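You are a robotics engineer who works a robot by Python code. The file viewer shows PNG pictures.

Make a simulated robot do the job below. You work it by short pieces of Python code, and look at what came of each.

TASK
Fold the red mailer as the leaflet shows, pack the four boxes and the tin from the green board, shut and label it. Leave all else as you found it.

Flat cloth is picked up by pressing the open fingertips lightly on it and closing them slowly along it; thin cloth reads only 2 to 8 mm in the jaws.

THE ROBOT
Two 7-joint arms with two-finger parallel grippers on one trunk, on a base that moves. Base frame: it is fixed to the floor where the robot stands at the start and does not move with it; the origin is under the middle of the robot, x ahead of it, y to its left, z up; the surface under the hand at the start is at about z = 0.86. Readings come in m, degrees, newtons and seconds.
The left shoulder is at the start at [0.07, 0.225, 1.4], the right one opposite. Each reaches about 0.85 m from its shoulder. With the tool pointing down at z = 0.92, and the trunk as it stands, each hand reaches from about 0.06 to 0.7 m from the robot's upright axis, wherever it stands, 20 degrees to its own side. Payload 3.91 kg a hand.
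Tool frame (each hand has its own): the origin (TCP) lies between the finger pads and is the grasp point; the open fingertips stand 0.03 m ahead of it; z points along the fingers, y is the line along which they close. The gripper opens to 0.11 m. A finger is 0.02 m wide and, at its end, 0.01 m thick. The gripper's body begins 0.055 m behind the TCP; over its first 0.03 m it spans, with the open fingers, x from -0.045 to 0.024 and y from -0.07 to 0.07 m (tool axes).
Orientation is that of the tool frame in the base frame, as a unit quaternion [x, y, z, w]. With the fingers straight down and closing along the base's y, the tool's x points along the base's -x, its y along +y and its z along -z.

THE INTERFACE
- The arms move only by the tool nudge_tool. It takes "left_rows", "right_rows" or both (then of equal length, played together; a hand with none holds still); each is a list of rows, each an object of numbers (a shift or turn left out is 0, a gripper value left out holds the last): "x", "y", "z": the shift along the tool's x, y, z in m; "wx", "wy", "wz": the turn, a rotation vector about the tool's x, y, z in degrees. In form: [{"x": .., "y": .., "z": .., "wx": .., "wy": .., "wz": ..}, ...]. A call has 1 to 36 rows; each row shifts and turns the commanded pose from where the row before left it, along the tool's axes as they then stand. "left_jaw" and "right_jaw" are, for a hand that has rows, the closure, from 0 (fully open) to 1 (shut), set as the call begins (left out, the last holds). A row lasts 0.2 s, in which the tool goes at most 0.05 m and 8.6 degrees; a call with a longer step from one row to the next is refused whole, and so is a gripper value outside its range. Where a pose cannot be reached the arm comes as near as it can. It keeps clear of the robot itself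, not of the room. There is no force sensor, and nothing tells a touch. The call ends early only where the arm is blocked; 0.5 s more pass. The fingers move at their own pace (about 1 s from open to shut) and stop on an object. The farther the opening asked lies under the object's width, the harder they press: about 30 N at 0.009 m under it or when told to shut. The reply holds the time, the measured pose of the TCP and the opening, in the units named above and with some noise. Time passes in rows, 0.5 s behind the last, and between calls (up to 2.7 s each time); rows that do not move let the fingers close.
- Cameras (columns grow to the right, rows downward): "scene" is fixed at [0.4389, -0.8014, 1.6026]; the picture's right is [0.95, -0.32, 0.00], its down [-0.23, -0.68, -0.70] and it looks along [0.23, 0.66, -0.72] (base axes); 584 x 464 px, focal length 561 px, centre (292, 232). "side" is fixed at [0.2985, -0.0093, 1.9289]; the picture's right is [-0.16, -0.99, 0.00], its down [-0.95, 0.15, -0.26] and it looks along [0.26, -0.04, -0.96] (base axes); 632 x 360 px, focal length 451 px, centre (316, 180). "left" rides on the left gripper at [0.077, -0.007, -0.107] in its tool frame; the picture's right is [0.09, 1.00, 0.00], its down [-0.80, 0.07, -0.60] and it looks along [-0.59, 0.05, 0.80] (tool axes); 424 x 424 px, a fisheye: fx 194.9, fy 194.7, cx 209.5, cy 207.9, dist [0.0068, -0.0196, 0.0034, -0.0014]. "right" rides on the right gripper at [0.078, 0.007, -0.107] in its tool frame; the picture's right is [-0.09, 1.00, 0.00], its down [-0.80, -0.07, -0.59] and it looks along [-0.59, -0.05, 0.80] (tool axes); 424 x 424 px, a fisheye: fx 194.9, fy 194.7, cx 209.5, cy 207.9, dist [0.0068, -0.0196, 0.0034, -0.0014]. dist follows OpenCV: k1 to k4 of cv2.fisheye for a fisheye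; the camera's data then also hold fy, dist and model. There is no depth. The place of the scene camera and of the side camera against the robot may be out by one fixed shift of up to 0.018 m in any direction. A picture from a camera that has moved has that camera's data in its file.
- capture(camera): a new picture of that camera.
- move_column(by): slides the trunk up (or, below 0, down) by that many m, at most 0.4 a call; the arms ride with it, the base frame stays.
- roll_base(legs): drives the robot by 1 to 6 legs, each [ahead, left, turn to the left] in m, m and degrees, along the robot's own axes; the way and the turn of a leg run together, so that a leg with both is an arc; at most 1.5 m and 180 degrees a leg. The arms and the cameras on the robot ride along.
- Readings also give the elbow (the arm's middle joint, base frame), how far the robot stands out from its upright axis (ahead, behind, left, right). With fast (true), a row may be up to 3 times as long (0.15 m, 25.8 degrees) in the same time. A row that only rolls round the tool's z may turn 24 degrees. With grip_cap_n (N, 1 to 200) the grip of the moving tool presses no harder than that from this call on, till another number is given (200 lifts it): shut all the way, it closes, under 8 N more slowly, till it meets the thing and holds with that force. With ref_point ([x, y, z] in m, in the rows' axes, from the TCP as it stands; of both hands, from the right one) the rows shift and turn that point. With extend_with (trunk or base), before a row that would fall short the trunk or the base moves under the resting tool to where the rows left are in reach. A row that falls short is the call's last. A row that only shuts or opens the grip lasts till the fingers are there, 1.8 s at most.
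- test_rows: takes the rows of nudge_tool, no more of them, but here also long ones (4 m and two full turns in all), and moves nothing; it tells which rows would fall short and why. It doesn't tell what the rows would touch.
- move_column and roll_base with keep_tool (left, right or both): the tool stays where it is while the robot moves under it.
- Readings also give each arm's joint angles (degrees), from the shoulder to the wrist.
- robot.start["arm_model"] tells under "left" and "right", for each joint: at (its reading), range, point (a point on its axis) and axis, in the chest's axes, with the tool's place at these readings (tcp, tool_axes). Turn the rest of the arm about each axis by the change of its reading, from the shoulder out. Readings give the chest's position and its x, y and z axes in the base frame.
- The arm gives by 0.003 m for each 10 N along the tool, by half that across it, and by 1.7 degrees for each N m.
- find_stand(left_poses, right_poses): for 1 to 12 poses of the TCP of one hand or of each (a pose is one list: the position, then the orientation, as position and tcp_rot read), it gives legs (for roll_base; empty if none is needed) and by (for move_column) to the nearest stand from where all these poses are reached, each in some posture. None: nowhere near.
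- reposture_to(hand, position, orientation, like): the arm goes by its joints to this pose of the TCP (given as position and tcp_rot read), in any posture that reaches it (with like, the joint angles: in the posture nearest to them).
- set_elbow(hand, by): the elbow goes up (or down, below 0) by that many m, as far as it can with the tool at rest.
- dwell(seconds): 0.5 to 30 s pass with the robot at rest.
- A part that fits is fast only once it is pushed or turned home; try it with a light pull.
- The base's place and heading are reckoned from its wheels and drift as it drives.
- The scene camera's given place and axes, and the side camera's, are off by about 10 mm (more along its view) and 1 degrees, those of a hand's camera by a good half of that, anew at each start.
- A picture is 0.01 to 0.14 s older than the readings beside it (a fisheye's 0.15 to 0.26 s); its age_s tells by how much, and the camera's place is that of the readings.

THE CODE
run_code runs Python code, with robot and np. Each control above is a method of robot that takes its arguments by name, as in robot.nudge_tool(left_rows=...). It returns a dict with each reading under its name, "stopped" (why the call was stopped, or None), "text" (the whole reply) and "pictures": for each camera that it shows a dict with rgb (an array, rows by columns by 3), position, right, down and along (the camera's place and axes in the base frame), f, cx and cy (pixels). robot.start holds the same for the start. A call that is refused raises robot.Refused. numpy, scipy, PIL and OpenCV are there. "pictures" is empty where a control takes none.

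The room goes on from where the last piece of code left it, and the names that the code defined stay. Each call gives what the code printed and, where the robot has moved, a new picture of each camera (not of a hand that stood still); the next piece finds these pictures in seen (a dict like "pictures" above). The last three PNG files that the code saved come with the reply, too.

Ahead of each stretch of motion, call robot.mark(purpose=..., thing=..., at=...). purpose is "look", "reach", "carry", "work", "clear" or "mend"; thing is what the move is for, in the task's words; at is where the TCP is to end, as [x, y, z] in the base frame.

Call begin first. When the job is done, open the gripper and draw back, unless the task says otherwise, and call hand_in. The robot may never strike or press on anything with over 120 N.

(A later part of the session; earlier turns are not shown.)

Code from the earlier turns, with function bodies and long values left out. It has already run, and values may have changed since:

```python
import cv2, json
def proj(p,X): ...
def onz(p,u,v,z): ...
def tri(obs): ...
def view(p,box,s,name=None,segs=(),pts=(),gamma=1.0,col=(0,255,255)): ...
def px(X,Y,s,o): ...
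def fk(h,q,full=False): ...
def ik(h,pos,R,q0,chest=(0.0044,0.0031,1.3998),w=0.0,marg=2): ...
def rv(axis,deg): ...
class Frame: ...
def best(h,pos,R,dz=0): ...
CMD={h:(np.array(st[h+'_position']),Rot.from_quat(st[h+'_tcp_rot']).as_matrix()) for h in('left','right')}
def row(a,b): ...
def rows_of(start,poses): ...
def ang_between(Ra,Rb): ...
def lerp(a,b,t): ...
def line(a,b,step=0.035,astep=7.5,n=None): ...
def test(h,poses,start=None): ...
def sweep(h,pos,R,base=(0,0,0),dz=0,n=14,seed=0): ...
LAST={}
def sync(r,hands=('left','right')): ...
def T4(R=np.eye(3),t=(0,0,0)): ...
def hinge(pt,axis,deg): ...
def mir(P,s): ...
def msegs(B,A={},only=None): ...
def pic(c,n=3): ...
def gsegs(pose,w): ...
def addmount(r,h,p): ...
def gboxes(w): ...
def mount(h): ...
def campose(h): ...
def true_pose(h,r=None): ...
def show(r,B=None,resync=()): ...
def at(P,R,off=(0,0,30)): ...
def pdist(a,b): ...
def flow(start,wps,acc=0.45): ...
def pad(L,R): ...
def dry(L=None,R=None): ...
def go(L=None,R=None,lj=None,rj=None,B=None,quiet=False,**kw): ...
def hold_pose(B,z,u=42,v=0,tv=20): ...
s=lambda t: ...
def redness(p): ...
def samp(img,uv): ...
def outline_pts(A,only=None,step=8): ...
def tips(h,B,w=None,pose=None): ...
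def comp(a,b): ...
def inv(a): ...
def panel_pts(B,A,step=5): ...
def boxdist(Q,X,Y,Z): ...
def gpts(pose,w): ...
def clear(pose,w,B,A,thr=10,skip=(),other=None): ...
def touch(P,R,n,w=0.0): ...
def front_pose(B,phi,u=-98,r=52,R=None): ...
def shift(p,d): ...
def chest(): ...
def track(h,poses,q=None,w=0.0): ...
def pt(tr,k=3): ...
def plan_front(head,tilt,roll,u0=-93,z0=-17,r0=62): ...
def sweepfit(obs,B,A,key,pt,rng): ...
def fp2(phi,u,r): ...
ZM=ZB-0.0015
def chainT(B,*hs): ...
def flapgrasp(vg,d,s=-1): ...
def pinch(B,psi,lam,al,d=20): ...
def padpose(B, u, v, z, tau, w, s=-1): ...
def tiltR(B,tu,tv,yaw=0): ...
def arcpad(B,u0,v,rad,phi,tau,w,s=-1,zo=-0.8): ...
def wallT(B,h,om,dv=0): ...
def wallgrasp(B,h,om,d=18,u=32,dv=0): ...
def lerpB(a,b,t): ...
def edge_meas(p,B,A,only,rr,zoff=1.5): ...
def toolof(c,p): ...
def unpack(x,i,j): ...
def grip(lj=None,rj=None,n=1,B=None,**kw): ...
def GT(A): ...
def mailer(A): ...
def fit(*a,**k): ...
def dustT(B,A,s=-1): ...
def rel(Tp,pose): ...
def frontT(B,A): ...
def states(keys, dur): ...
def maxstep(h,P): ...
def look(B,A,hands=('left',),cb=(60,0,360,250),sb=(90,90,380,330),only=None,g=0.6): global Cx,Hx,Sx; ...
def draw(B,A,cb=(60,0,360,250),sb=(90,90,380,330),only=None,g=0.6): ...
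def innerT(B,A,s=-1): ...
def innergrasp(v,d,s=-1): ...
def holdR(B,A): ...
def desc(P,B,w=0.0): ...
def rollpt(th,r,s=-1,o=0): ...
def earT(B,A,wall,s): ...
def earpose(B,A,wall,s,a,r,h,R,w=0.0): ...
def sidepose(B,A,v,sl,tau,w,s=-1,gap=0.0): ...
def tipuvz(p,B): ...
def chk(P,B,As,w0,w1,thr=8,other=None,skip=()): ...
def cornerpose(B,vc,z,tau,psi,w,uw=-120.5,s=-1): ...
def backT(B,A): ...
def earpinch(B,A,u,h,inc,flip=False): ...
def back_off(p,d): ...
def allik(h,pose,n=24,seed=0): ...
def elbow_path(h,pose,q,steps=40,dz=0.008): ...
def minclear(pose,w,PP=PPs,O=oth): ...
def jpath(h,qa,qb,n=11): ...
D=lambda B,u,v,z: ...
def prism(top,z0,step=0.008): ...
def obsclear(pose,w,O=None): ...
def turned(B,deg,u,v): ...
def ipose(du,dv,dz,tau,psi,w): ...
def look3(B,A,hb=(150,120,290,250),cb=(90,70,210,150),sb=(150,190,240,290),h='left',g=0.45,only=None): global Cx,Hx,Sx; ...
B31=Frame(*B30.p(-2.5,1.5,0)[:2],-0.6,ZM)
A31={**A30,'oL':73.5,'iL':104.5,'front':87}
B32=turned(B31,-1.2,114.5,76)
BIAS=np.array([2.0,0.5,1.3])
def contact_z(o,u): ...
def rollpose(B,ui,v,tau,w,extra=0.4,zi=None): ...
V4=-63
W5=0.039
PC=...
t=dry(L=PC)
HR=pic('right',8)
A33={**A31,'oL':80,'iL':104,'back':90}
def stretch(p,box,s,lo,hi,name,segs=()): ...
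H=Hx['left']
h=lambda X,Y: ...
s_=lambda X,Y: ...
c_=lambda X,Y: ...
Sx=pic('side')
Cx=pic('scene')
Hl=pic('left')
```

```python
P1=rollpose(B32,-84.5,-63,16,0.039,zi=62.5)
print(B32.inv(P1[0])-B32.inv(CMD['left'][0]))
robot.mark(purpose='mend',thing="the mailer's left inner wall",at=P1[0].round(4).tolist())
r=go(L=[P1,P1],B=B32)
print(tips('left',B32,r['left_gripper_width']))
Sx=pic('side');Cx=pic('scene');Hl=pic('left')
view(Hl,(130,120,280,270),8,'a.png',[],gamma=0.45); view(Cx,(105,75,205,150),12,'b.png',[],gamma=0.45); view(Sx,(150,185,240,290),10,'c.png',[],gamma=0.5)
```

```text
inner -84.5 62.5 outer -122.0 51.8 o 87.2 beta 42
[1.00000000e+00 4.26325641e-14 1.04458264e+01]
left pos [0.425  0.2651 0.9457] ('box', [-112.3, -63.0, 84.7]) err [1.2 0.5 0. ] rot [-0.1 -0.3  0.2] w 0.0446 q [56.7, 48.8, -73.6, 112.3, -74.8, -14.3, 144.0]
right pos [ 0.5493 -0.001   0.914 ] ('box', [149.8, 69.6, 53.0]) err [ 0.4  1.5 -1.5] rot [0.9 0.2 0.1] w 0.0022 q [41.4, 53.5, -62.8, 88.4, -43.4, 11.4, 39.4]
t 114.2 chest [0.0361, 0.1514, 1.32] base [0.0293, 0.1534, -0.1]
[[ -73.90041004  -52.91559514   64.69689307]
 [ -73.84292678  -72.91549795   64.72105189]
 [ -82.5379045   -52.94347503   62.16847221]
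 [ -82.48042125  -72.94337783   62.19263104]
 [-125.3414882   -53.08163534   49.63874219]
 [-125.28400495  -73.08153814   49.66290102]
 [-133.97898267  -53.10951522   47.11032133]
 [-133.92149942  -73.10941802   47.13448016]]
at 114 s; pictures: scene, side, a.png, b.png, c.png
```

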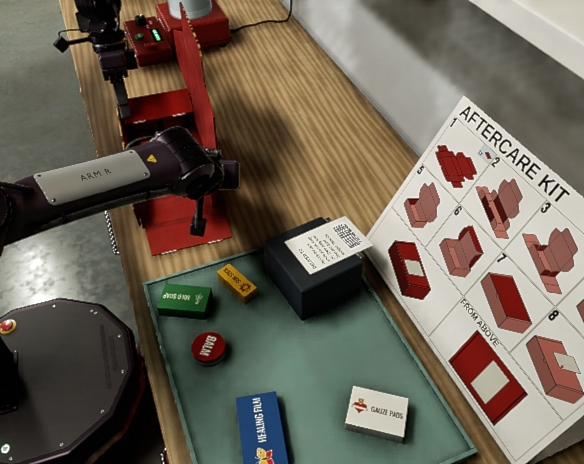

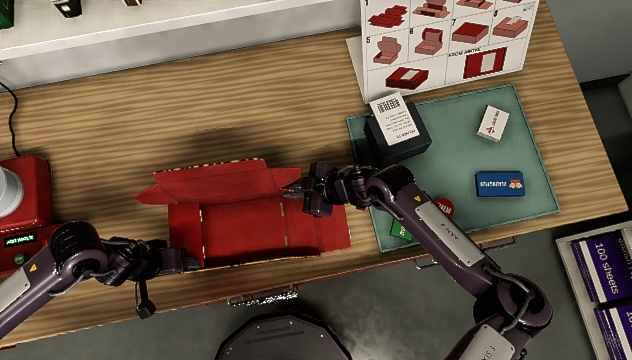

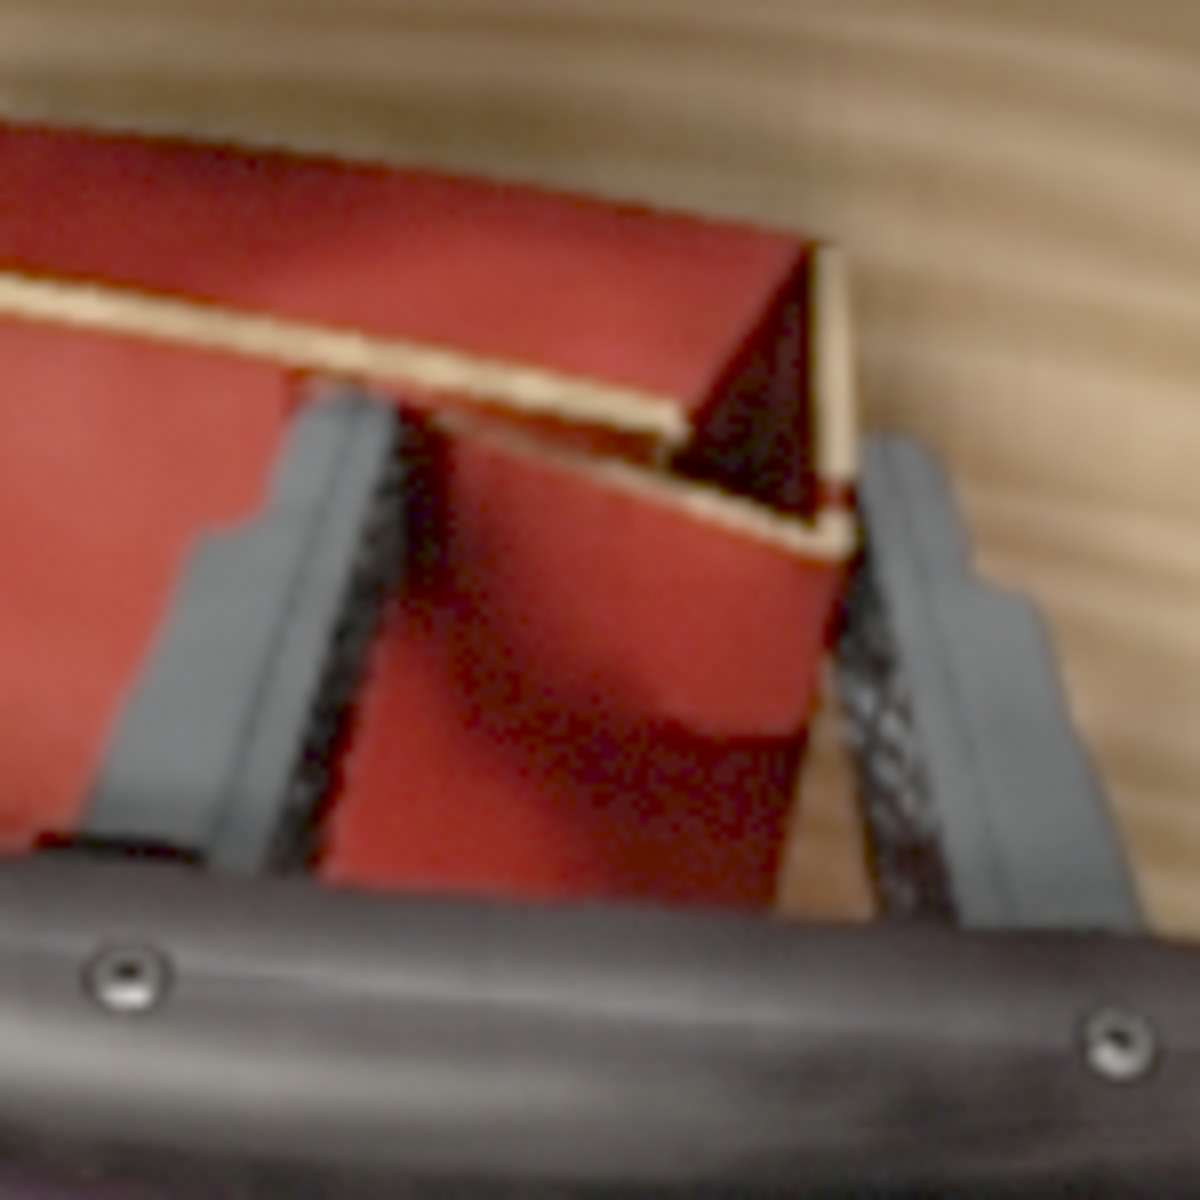

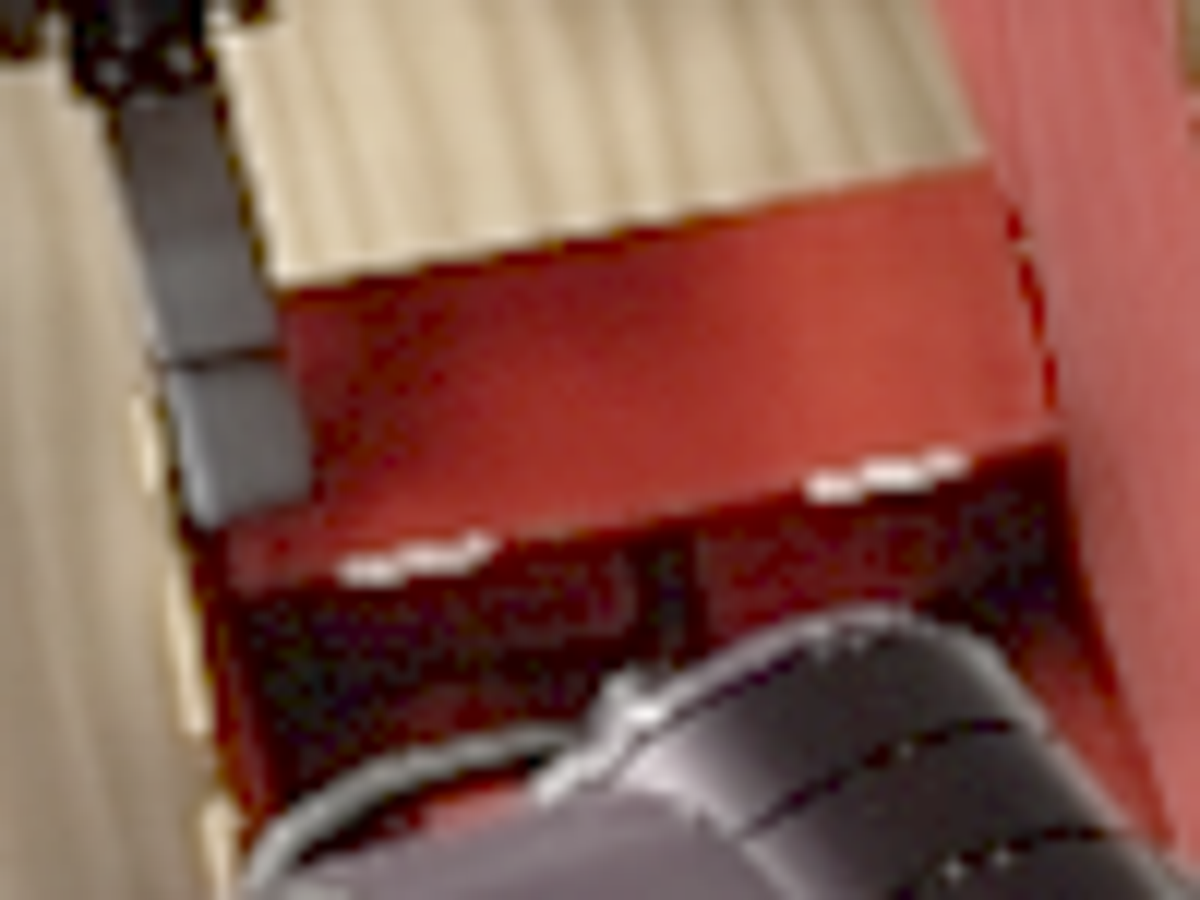

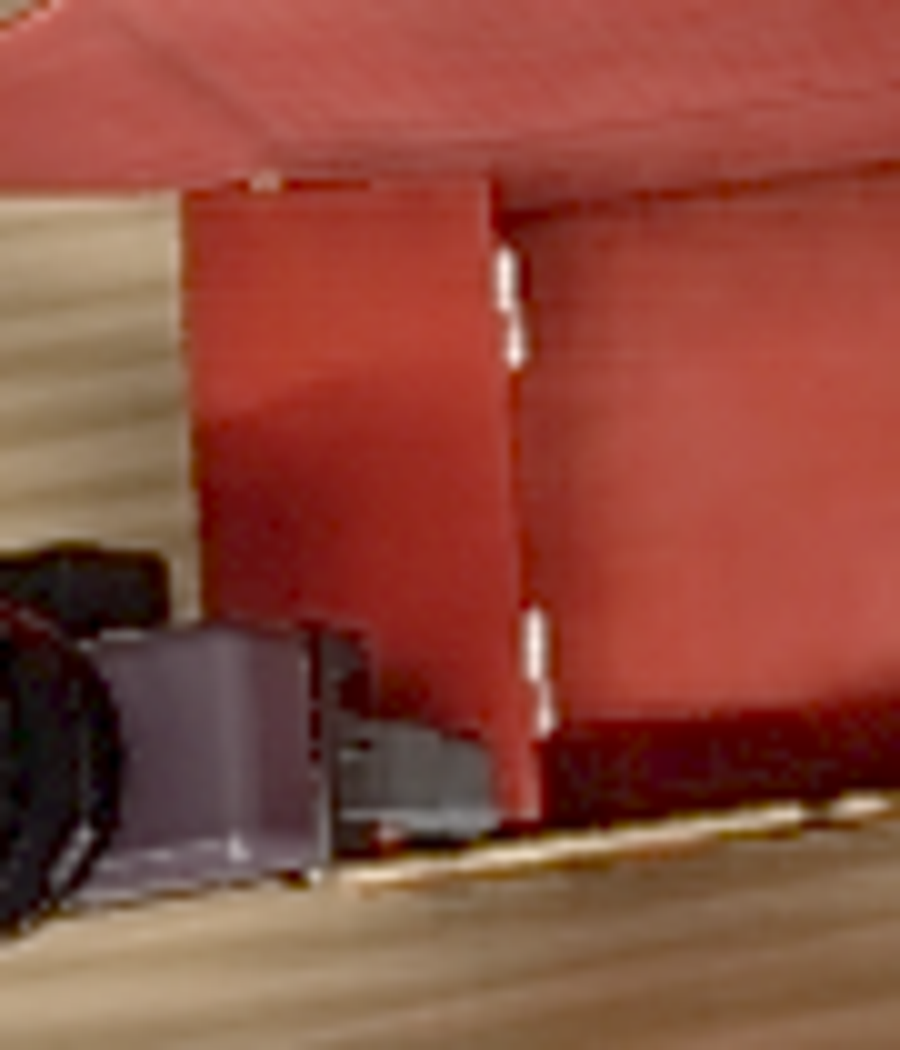

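```python
Hr=pic('right')
view(Hr,(0,0,424,424),2.5,'a.png',[],gamma=0.6)
q=proj(Hr,B32.p(-115,73,70)); print(q, B32.inv(Hr['position']))
q=np.array(q).ravel()[:2].astype(int)
view(Hr,(q[0]-45,q[1]-45,q[0]+45,q[1]+45),12,'b.png',[],gamma=0.5)
view(Hr,(q[0]-45,q[1]-45,q[0]+45,q[1]+45),12,'c.png',msegs(B32,A33),gamma=0.5)
```

```text
[255.33114446 224.88049981] [273.1614586   21.40288291  64.87905668]
at 114 s; pictures: a.png, b.png, c.png
```

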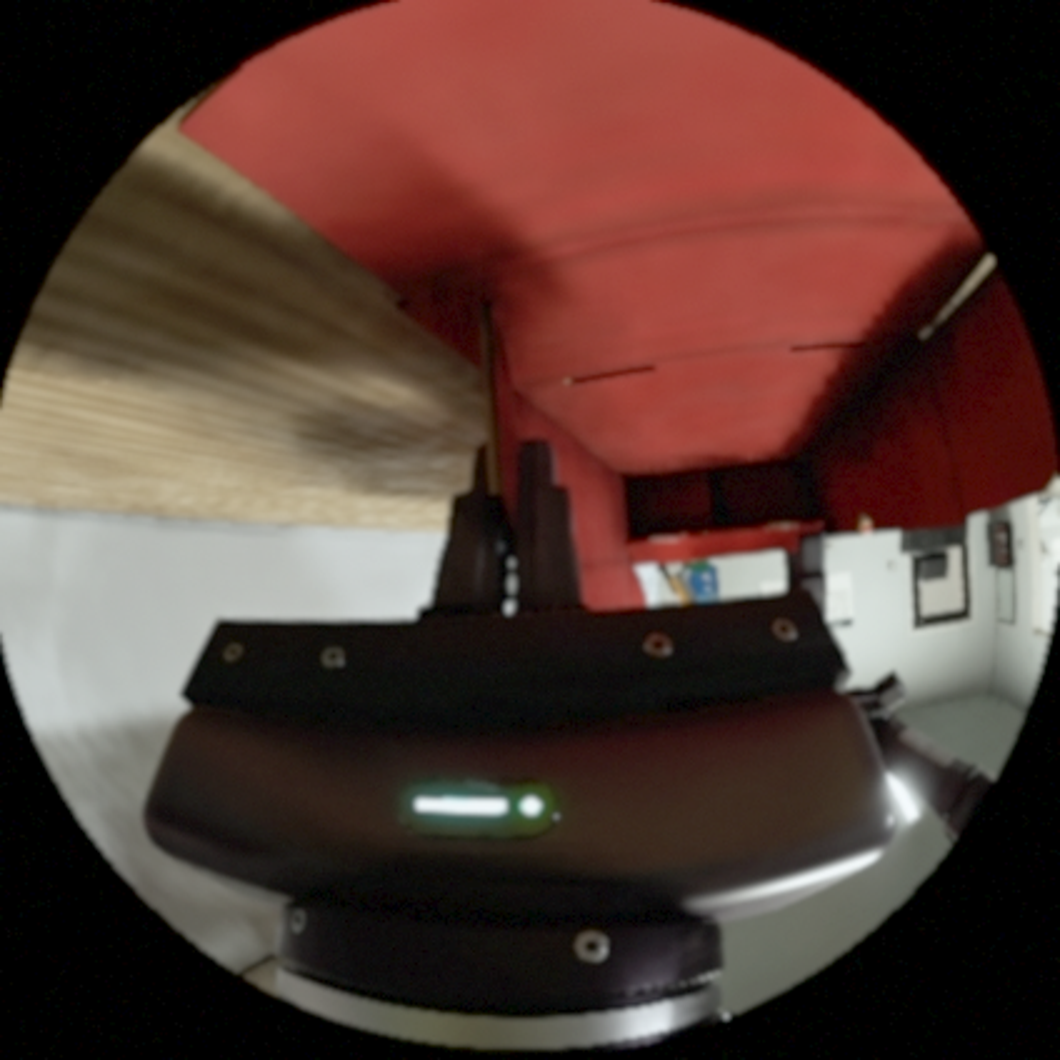

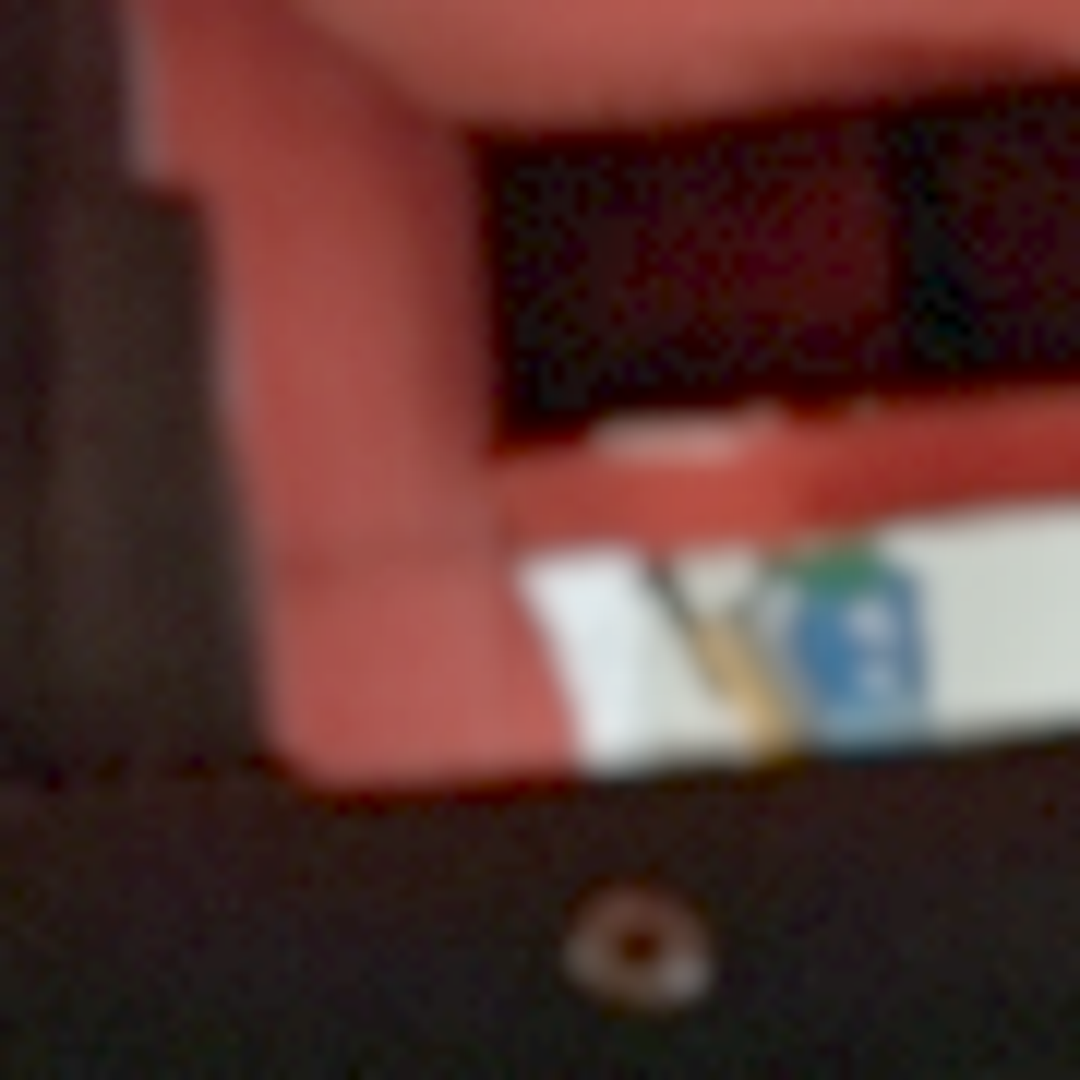

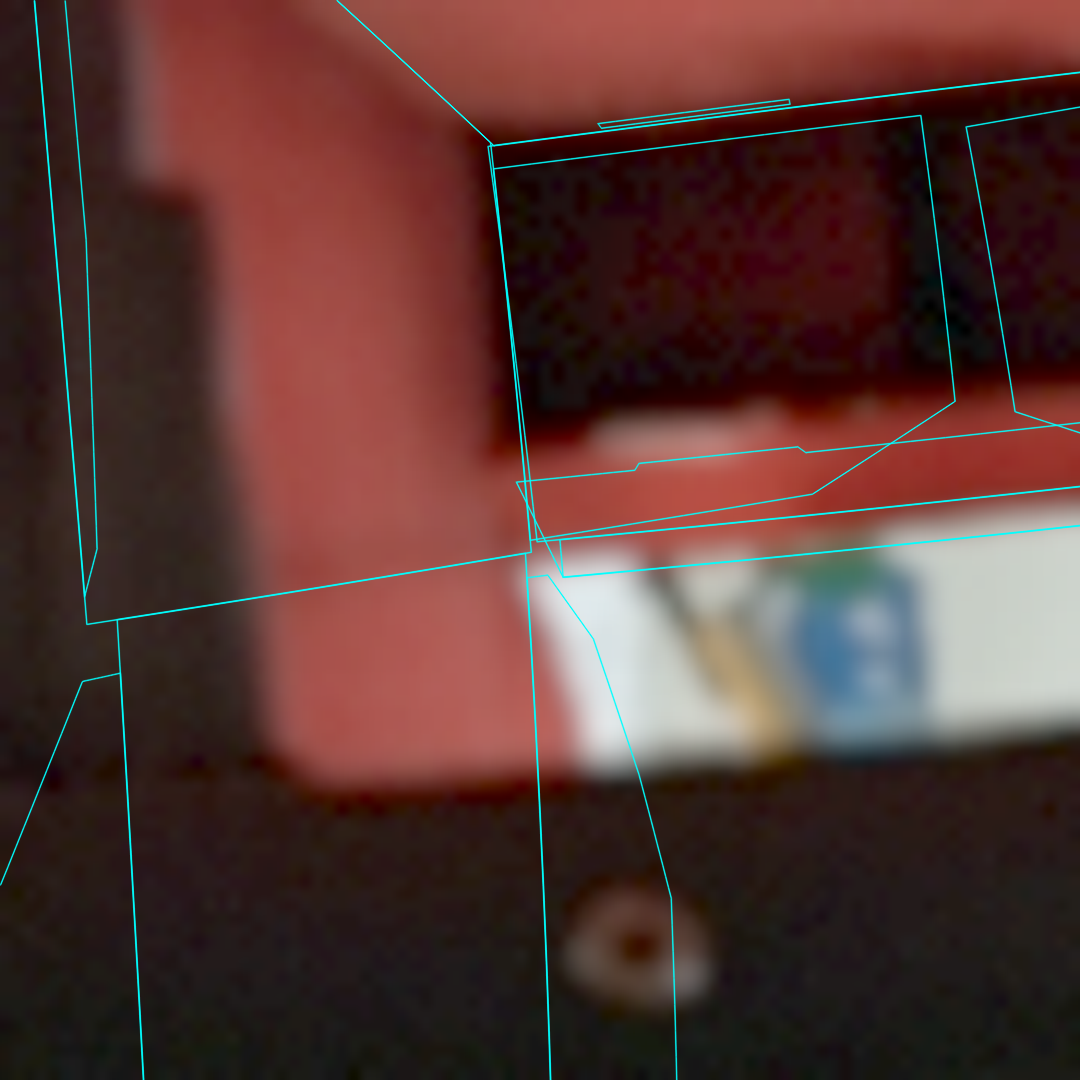

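```python
def rollstate(o,beta,d,tau,r=10.,s=-1):
    """returns inner tip (u,z), jaw width (mm) for a no-slip roll state (left-side coords)"""
    O=np.radians(o); b=np.radians(beta); t=np.radians(tau); Rr=np.radians(o+r)
    c2=np.array([-118-68.5*np.cos(O)-6.5*np.cos(Rr),68.5*np.sin(O)+6.5*np.sin(Rr)])
    ti=c2+d*np.array([np.cos(b),-np.sin(b)])+1.5*np.array([np.sin(b),np.cos(b)])
    n=np.array([-np.sin(O),-np.cos(O)]); e=np.array([np.cos(t),np.sin(t)])
    w=(1.5-(ti-np.array([-118,0]))@n)/(-(e@n))
    under=c2[1]-(-113-c2[0])*np.tan(b)-1.5/np.cos(b) if beta<85 else np.nan
    return ti,w,c2,under
def rollP(B,o,beta,d,tau,v,r=10.,s=-1,off=(0,0,0)):
    ti,w,c2,un=rollstate(o,beta,d,tau,r)
    return at(B.p(-s*ti[0]+off[0],v+off[1],ti[1]+off[2]),B.R(0,-s*tau),(0,s*w/2,30))
print(rollstate(81.6,17.3,45.2,16))
P0=rollP(B32,81.6,17.3,45.2,16,-63)
OFF=B32.inv(CMD['left'][0])-B32.inv(P0[0]); print('off',OFF)
keys=[(83.3,21,15.5),(85,26,15),(86.1,30,14.3),(87,34,13.6),(88,39,12.8),(88.7,43,12)]
for k in keys: print(k,rollstate(k[0],k[1],45.2,k[2]))
L=[rollP(B32,k[0],k[1],45.2,k[2],-63,off=OFF) for k in keys]
# right hand: lean back wall out by 1.5 deg about its hinge
def about(P,pt,axis,deg):
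    R=rv(axis,deg); return (pt+R@(P[0]-pt),R@P[1])
R1=about(CMD['right'],B32.p(0,76,0),B32.u,-1.5)
L=[CMD['left']]+L; Rr=[R1]*len(L)
print(dry(L=L,R=Rr))
```

```text
(array([-84.22394636,  62.25341745]), np.float64(44.39789466406772), array([-127.8251968 ,   74.26262056]), np.float64(68.07401181090911))
off [ 0.31834105 -0.5        -0.30949389]
(83.3, 21, 15.5) (array([-82.88239211,  59.72355062]), np.float64(43.86209597023791), array([-125.61777932,   74.5214113 ]), np.float64(68.07118212946999))
(85, 26, 15) (array([-82.12060844,  56.24841759]), np.float64(42.7953903998288), array([-123.40365605,   74.71460236]), np.float64(67.9714973501797))
(86.1, 30, 14.3) (array([-82.0739827 ,  53.50360784]), np.float64(41.666403836138464), array([-121.96833095,   74.80456974]), np.float64(67.8946506431708))
(87, 34, 13.6) (array([-82.48157464,  50.82571024]), np.float64(40.31776940160798), array([-120.79286227,   74.85767312]), np.float64(67.79199422156326))
(88, 39, 12.8) (array([-83.41501232,  47.61545136]), np.float64(38.40594968162736), array([-119.48599037,   74.8950141 ]), np.float64(67.71262330942196))
(88.7, 43, 12) (array([-84.49070216,  45.17828368]), np.float64(36.66311671607804), array([-118.57088702,   74.907579  ]), np.float64(67.66165162364001))
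every row is in reach
at 114 s; pictures: scene, side
```

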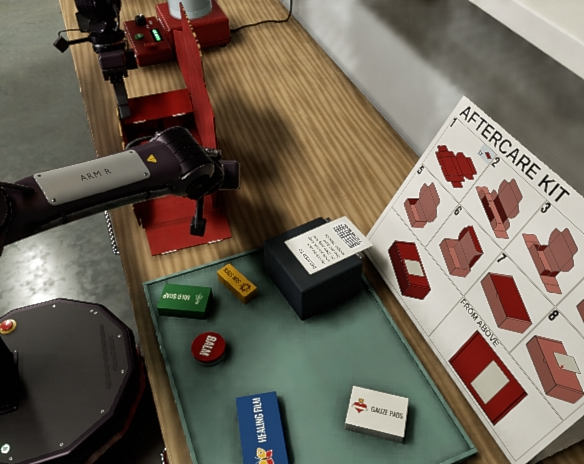

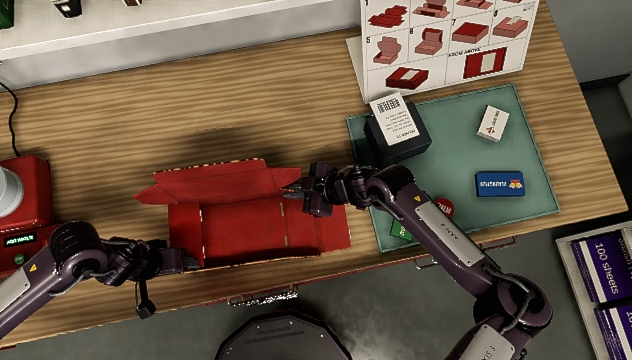

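```python
robot.mark(purpose='work',thing="the mailer's left inner wall",at=L[-1][0].round(4).tolist())
go(R=[R1],B=B32)
r=go(L=L[1:],lj=1-0.036/0.11,B=B32,grip_cap_n=8)
print(tips('left',B32,r['left_gripper_width']).round(1)[[2,4]])
def rollpics():
    global Sx,Cx,Hl
    Sx=pic('side');Cx=pic('scene');Hl=pic('left')
    view(Hl,(130,120,280,270),8,'a.png',[],gamma=0.45); view(Cx,(105,75,205,150),12,'b.png',[],gamma=0.45); view(Sx,(150,185,240,290),10,'c.png',[],gamma=0.5)
rollpics()
```

```text
left pos [0.4234 0.2642 0.9467] ('box', [-111.4, -64.6, 85.7]) err [ 2.2 -1.1  1. ] rot [-0.3 -0.6  0.5] w 0.0444 q [56.6, 48.9, -73.5, 112.4, -74.8, -14.0, 144.3]
right pos [ 0.5491 -0.0015  0.9164] ('box', [150.2, 69.4, 55.4]) err [ 0.8 -0.2  0.8] rot [ 1.2  0.1 -0.1] w 0.0024 q [42.1, 53.1, -62.8, 87.9, -44.7, 11.4, 40.4]
t 114.9 chest [0.0364, 0.1512, 1.3197] base [0.0293, 0.1534, -0.1]
left pos [0.4227 0.2575 0.9435] ('box', [-104.6, -65.0, 82.5]) err [ 3.7 -1.5 12.1] rot [ 0.2 -1.6 -0.2] w 0.0448 q [61.0, 45.9, -78.9, 111.2, -75.1, -15.3, 146.9]
right pos [ 5.477e-01 -5.000e-04  9.163e-01] ('box', [149.3, 68.0, 55.3]) err [-0.1 -1.6  0.7] rot [ 1.8  0.6 -0.1] w 0.0035 q [41.7, 52.9, -62.7, 87.4, -43.9, 11.8, 39.8]
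t 116.6 chest [0.0317, 0.1498, 1.3207] base [0.0292, 0.1534, -0.1]
[[ -75.8  -55.    58.6]
 [-119.3  -54.9   48.1]]
at 119 s; pictures: scene, left, side, a.png, b.png, c.png
```

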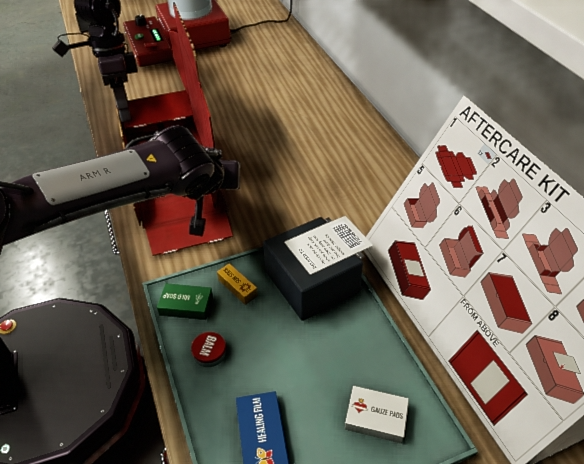

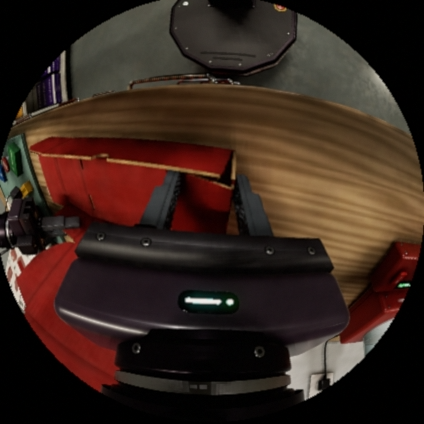

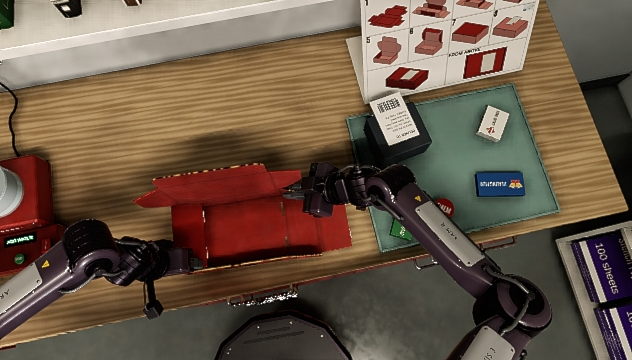

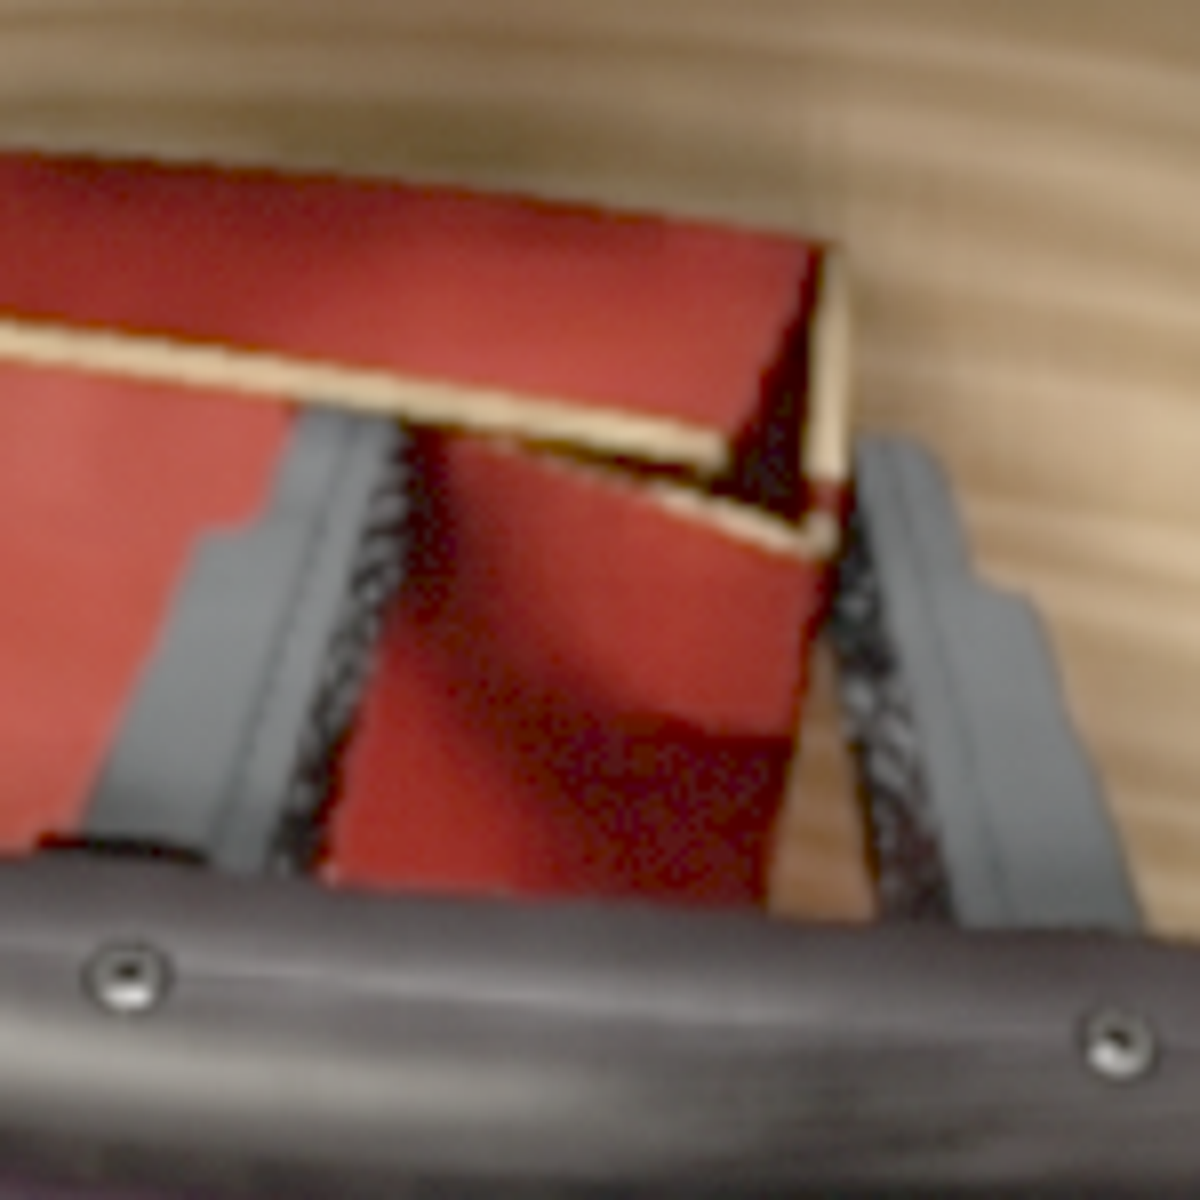

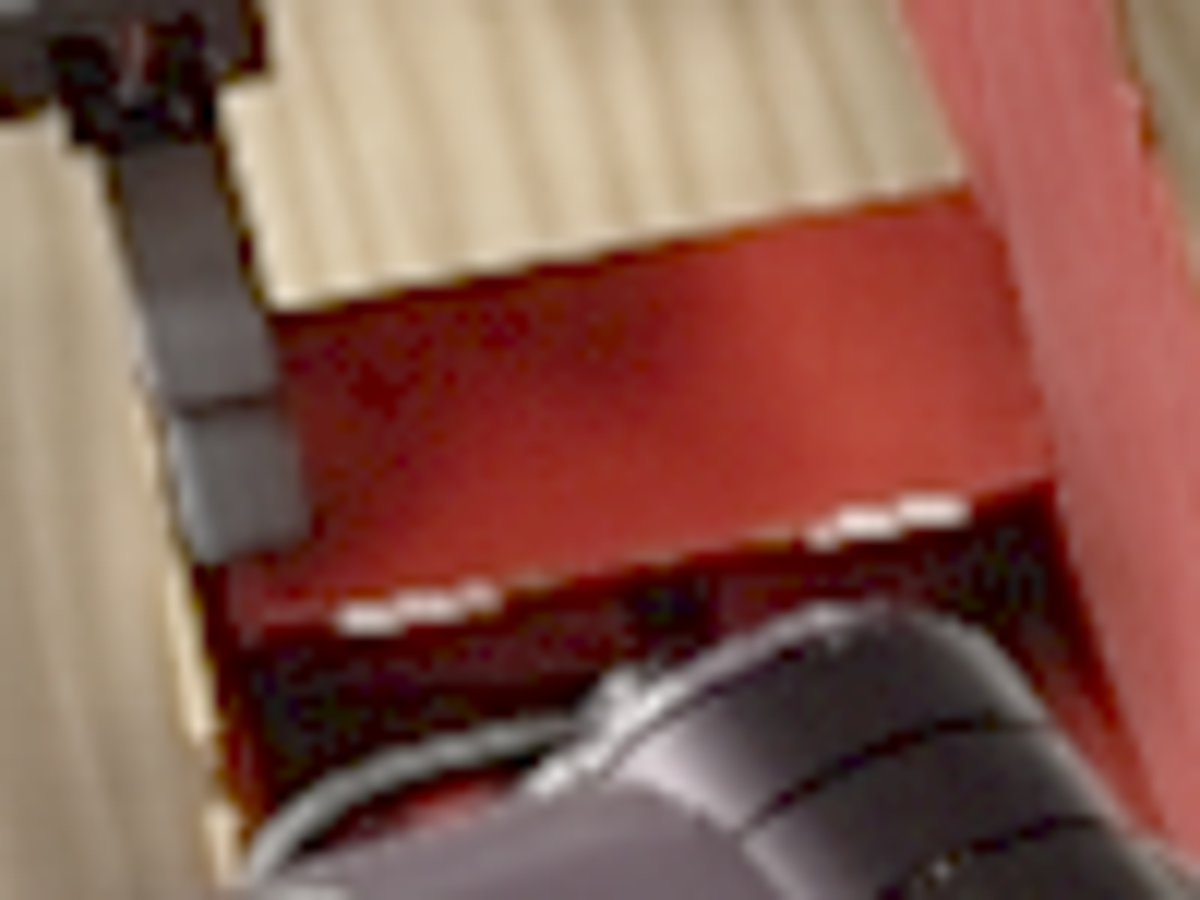

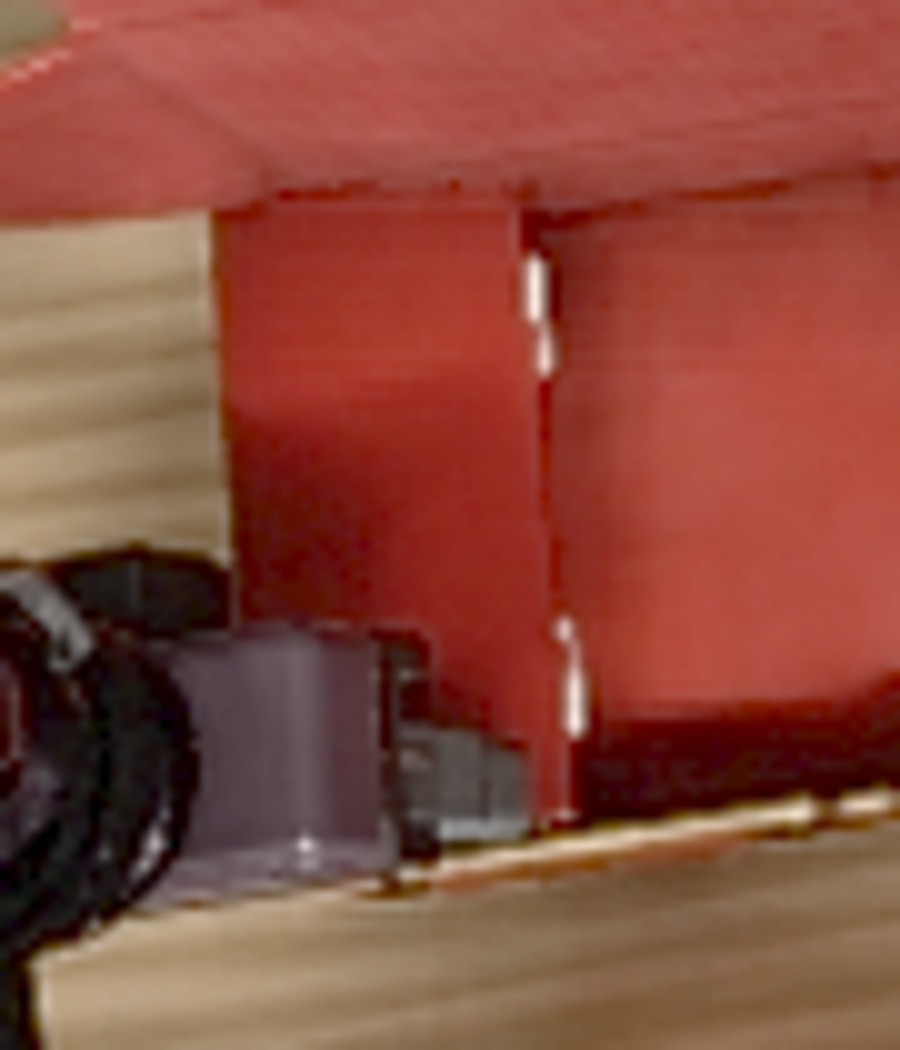

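```python
def avgpic(cam,n=6):
    return pic(cam,n)
Cx=pic('scene',8); Hr=pic('right',8); Hl=pic('left',8)
A34={**A33,'oL':86,'iL':104,'front':91,'back':90}
def earsegs(B,A,angs):
    sg=[]
    for a in angs:
        sg+=msegs(B,{**A,'eBL':a,'eFL':a},['eBL','eFL'])
    return sg
stretch(Cx,(115,110,205,150),14,0,70,'a.png',[])
stretch(Cx,(115,110,205,150),14,0,70,'b.png',earsegs(B32,A34,[90,110])+msegs(B32,A34,['iL','base']))
stretch(Hr,(240,175,340,235),12,0,70,'c.png',[])
```

```text
at 124 s; pictures: a.png, b.png, c.png
```

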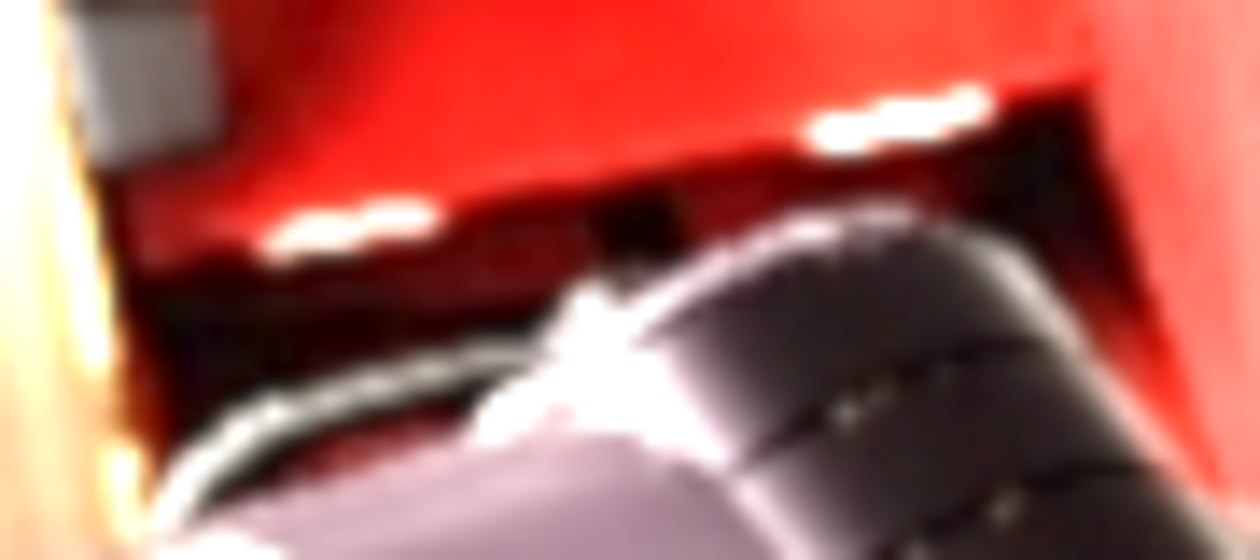

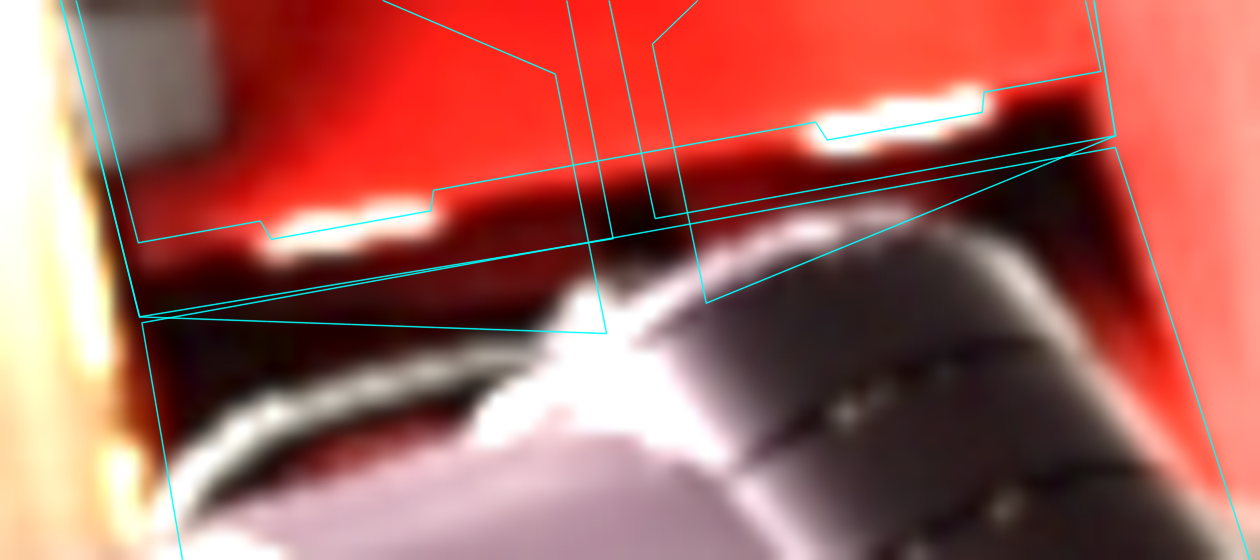

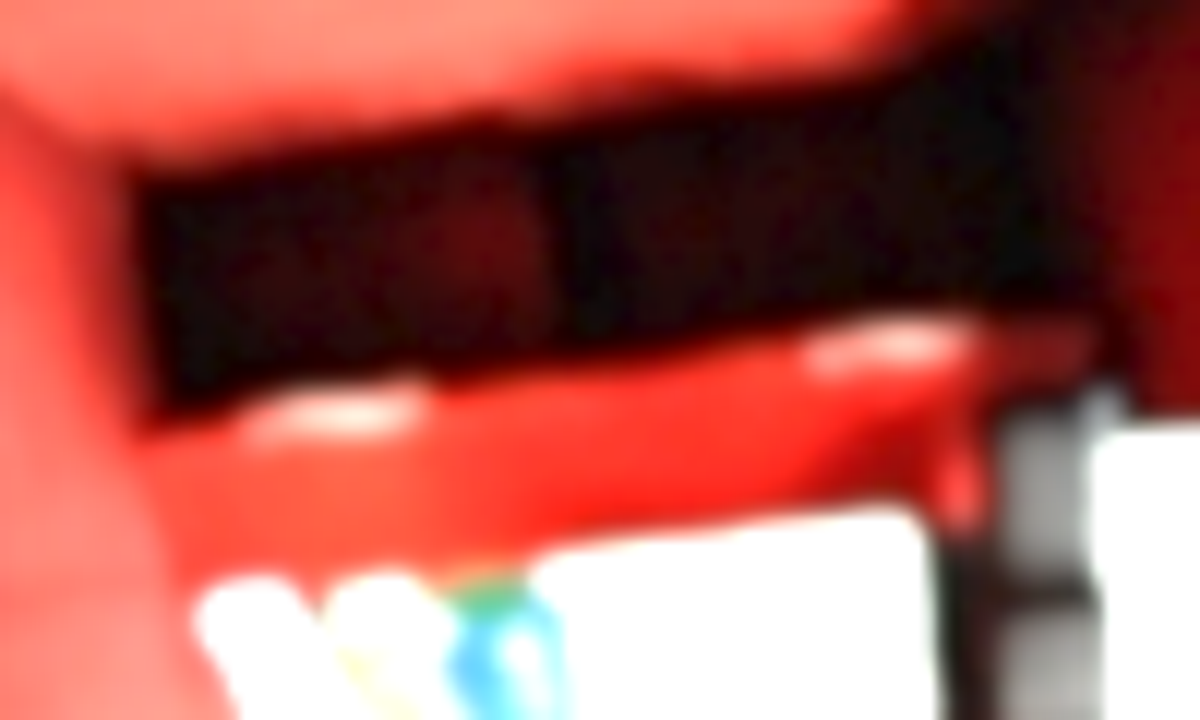

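```python
from scipy.optimize import least_squares
def earpts(lam,th):
    # front-left ear vertices (mm); lam lean out (deg), th ear angle
    l=np.radians(lam); t=np.radians(th); out=[]
    for r,h in((1.5,66.),(47.5,63.),(72.5,50.5),(72.5,3.5)):
        for f in(1.5,-1.5):
            a=-114.5-r*np.cos(t)+f*np.sin(t); n=r*np.sin(t)+f*np.cos(t)
            out.append((a,-76+n*np.cos(l)-h*np.sin(l),h*np.cos(l)+n*np.sin(l)))
    return np.array(out)
def planes(o,b,r=10):
    O=np.radians(o); Bt=np.radians(b); Rr=np.radians(o+r)
    c2=np.array([-118-68.5*np.cos(O)-6.5*np.cos(Rr),0,68.5*np.sin(O)+6.5*np.sin(Rr)])
    return [(c2,np.array([[np.cos(Bt),0,-np.sin(Bt)],[0,1,0],[-np.sin(Bt),0,-np.cos(Bt)]])),(np.array([-118.,0,0]),np.array([[-np.cos(O),0,np.sin(O)],[0,1,0],[np.sin(O),0,np.cos(O)]]))]
def simear(path,mu,lam0,th0,lamr=18,thr=83,kw=0.229/68,ke=0.0625/80,kc=20.):
    q=np.array([lam0,th0],float); anch={}; log=[]
    for (o,b) in path:
        PL=planes(o,b)
        def forces(q,upd=False):
            X=earpts(*q); J=[(earpts(q[0]+1e-3,q[1])-X)/np.radians(1e-3)/1000,(earpts(q[0],q[1]+1e-3)-X)/np.radians(1e-3)/1000]
            Q=np.array([kw*(lamr-q[0])+(5*(-1.5-q[0]) if q[0]<-1.5 else 0),ke*(thr-q[1])]); Nt=0
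            for k,(p,M) in enumerate(PL):
                L=(X-p)@M.T
                for i in range(len(X)):
                    pen=1.5-L[i,2]
                    if k==0 and (L[i,0]<0 or i>5): pen=-1
                    if pen<=0:
                        if upd: anch.pop((k,i),None)
                        continue
                    N=kc*pen; a=anch.get((k,i),L[i,:2]); ft=-kc*(L[i,:2]-a); m=np.linalg.norm(ft)
                    if m>mu*N: ft*=mu*N/m
                    if upd: anch[(k,i)]=L[i,:2]+ft/kc
                    F=M.T@np.r_[ft,N]; Q+=[J[0][i]@F,J[1][i]@F]
                    if k==0 and i>1: Nt+=N
            return Q,Nt
        for it in range(12):
            Q,_=forces(q); K=np.array([(forces(q+d)[0]-Q)/1e-3 for d in(np.array([1e-3,0]),np.array([0,1e-3]))]).T
            dq=np.linalg.solve(np.diag([0.004,0.001])-K,Q); m=np.abs(dq).max()
            if m>0.15: dq*=0.15/m
            q=q+dq
            if m<2e-3: break
        _,N=forces(q,True); log.append((o,b,q[0],q[1],N))
        if N>40: break
    return np.array(log)
def beta_for(o,z113,r=10):
    c=planes(o,0,r)[0][0]
    from scipy.optimize import brentq
    return brentq(lambda b:c[2]-(-113-c[0])*np.tan(np.radians(b))-1.5/np.cos(np.radians(b))-z113,-30,80)
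def seg(a,b,n): return [tuple(np.array(a)+(np.array(b)-np.array(a))*t) for t in np.linspace(0,1,n)]
def zpath(o0,o1,z0,z1,n): return [(o,beta_for(o,z)) for o,z in zip(np.linspace(o0,o1,n),np.linspace(z0,z1,n))]
S={}
S['back80']=seg((86,22),(80,beta_for(80,69)),60)+[(80,beta_for(80,69))]*30+zpath(80,89.5,69,67,200)
S['back76']=seg((86,22),(76,beta_for(76,68.5)),80)+[(76,beta_for(76,68.5))]*30+zpath(76,89.5,68.5,67,240)
S['direct']=seg((86,22),(89.5,20),60)+[(89.5,20)]*30+seg((89.5,20),(89.5,beta_for(89.5,67)),200)
S['direct30']=seg((86,22),(89.5,27),80)+seg((89.5,27),(89.5,beta_for(89.5,67)),200)
import time
for mu in(0.4,0.55,0.7):
    for k,p in S.items():
        t0=time.time(); lg=simear(p,mu,0,108)
        print(mu,k,'n',len(lg),'/',len(p),'maxlean %.1f maxN %.1f'%(lg[:,2].max(),lg[:,4].max()),'end',lg[-1].round(1),round(time.time()-t0,1))
```

```text
0.4 back80 n 290 / 290 maxlean 9.1 maxN 3.4 end [89.5 50.7  6.2 89.5  2.8] 2.6
0.4 back76 n 350 / 350 maxlean 8.9 maxN 4.7 end [89.5 50.7  6.1 89.5  2. ] 4.3
0.4 direct n 267 / 290 maxlean 12.6 maxN 40.2 end [89.5 47.2 12.4 88.9 40.2] 2.0
0.4 direct30 n 280 / 280 maxlean 11.4 maxN 37.8 end [89.5 50.7 11.2 89.  37.8] 2.3
0.55 back80 n 290 / 290 maxlean 9.2 maxN 8.0 end [89.5 50.7  6.2 89.5  3. ] 2.7
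0.55 back76 n 350 / 350 maxlean 8.9 maxN 12.2 end [89.5 50.7  6.1 89.5  2. ] 3.6
0.55 direct n 266 / 290 maxlean 12.6 maxN 40.0 end [89.5 47.  12.4 88.9 40. ] 1.7
0.55 direct30 n 280 / 280 maxlean 11.4 maxN 37.8 end [89.5 50.7 11.2 89.  37.8] 1.2
0.7 back80 n 175 / 290 maxlean 9.1 maxN 40.4 end [84.  22.4  8.2 92.1 40.4] 0.7
0.7 back76 n 192 / 350 maxlean 8.9 maxN 40.1 end [80.6 15.7  7.9 92.3 40.1] 1.5
0.7 direct n 266 / 290 maxlean 12.6 maxN 40.0 end [89.5 47.  12.4 88.9 40. ] 1.3
0.7 direct30 n 280 / 280 maxlean 9.3 maxN 23.6 end [89.5 50.7  9.2 89.1 23.6] 2.1
at 124 s; pictures: none, as the robot has not moved
```

```python
Hl=pic('left',4)
view(Hl,(195,140,255,200),20,'a.png',[],gamma=0.5)
view(Hl,(20,125,140,185),10,'b.png',[],gamma=0.6)
print(B32.inv(Hl['position']))
```

```text
[-124.91781404 -144.53758352  192.75448423]
at 124 s; pictures: a.png, b.png
```

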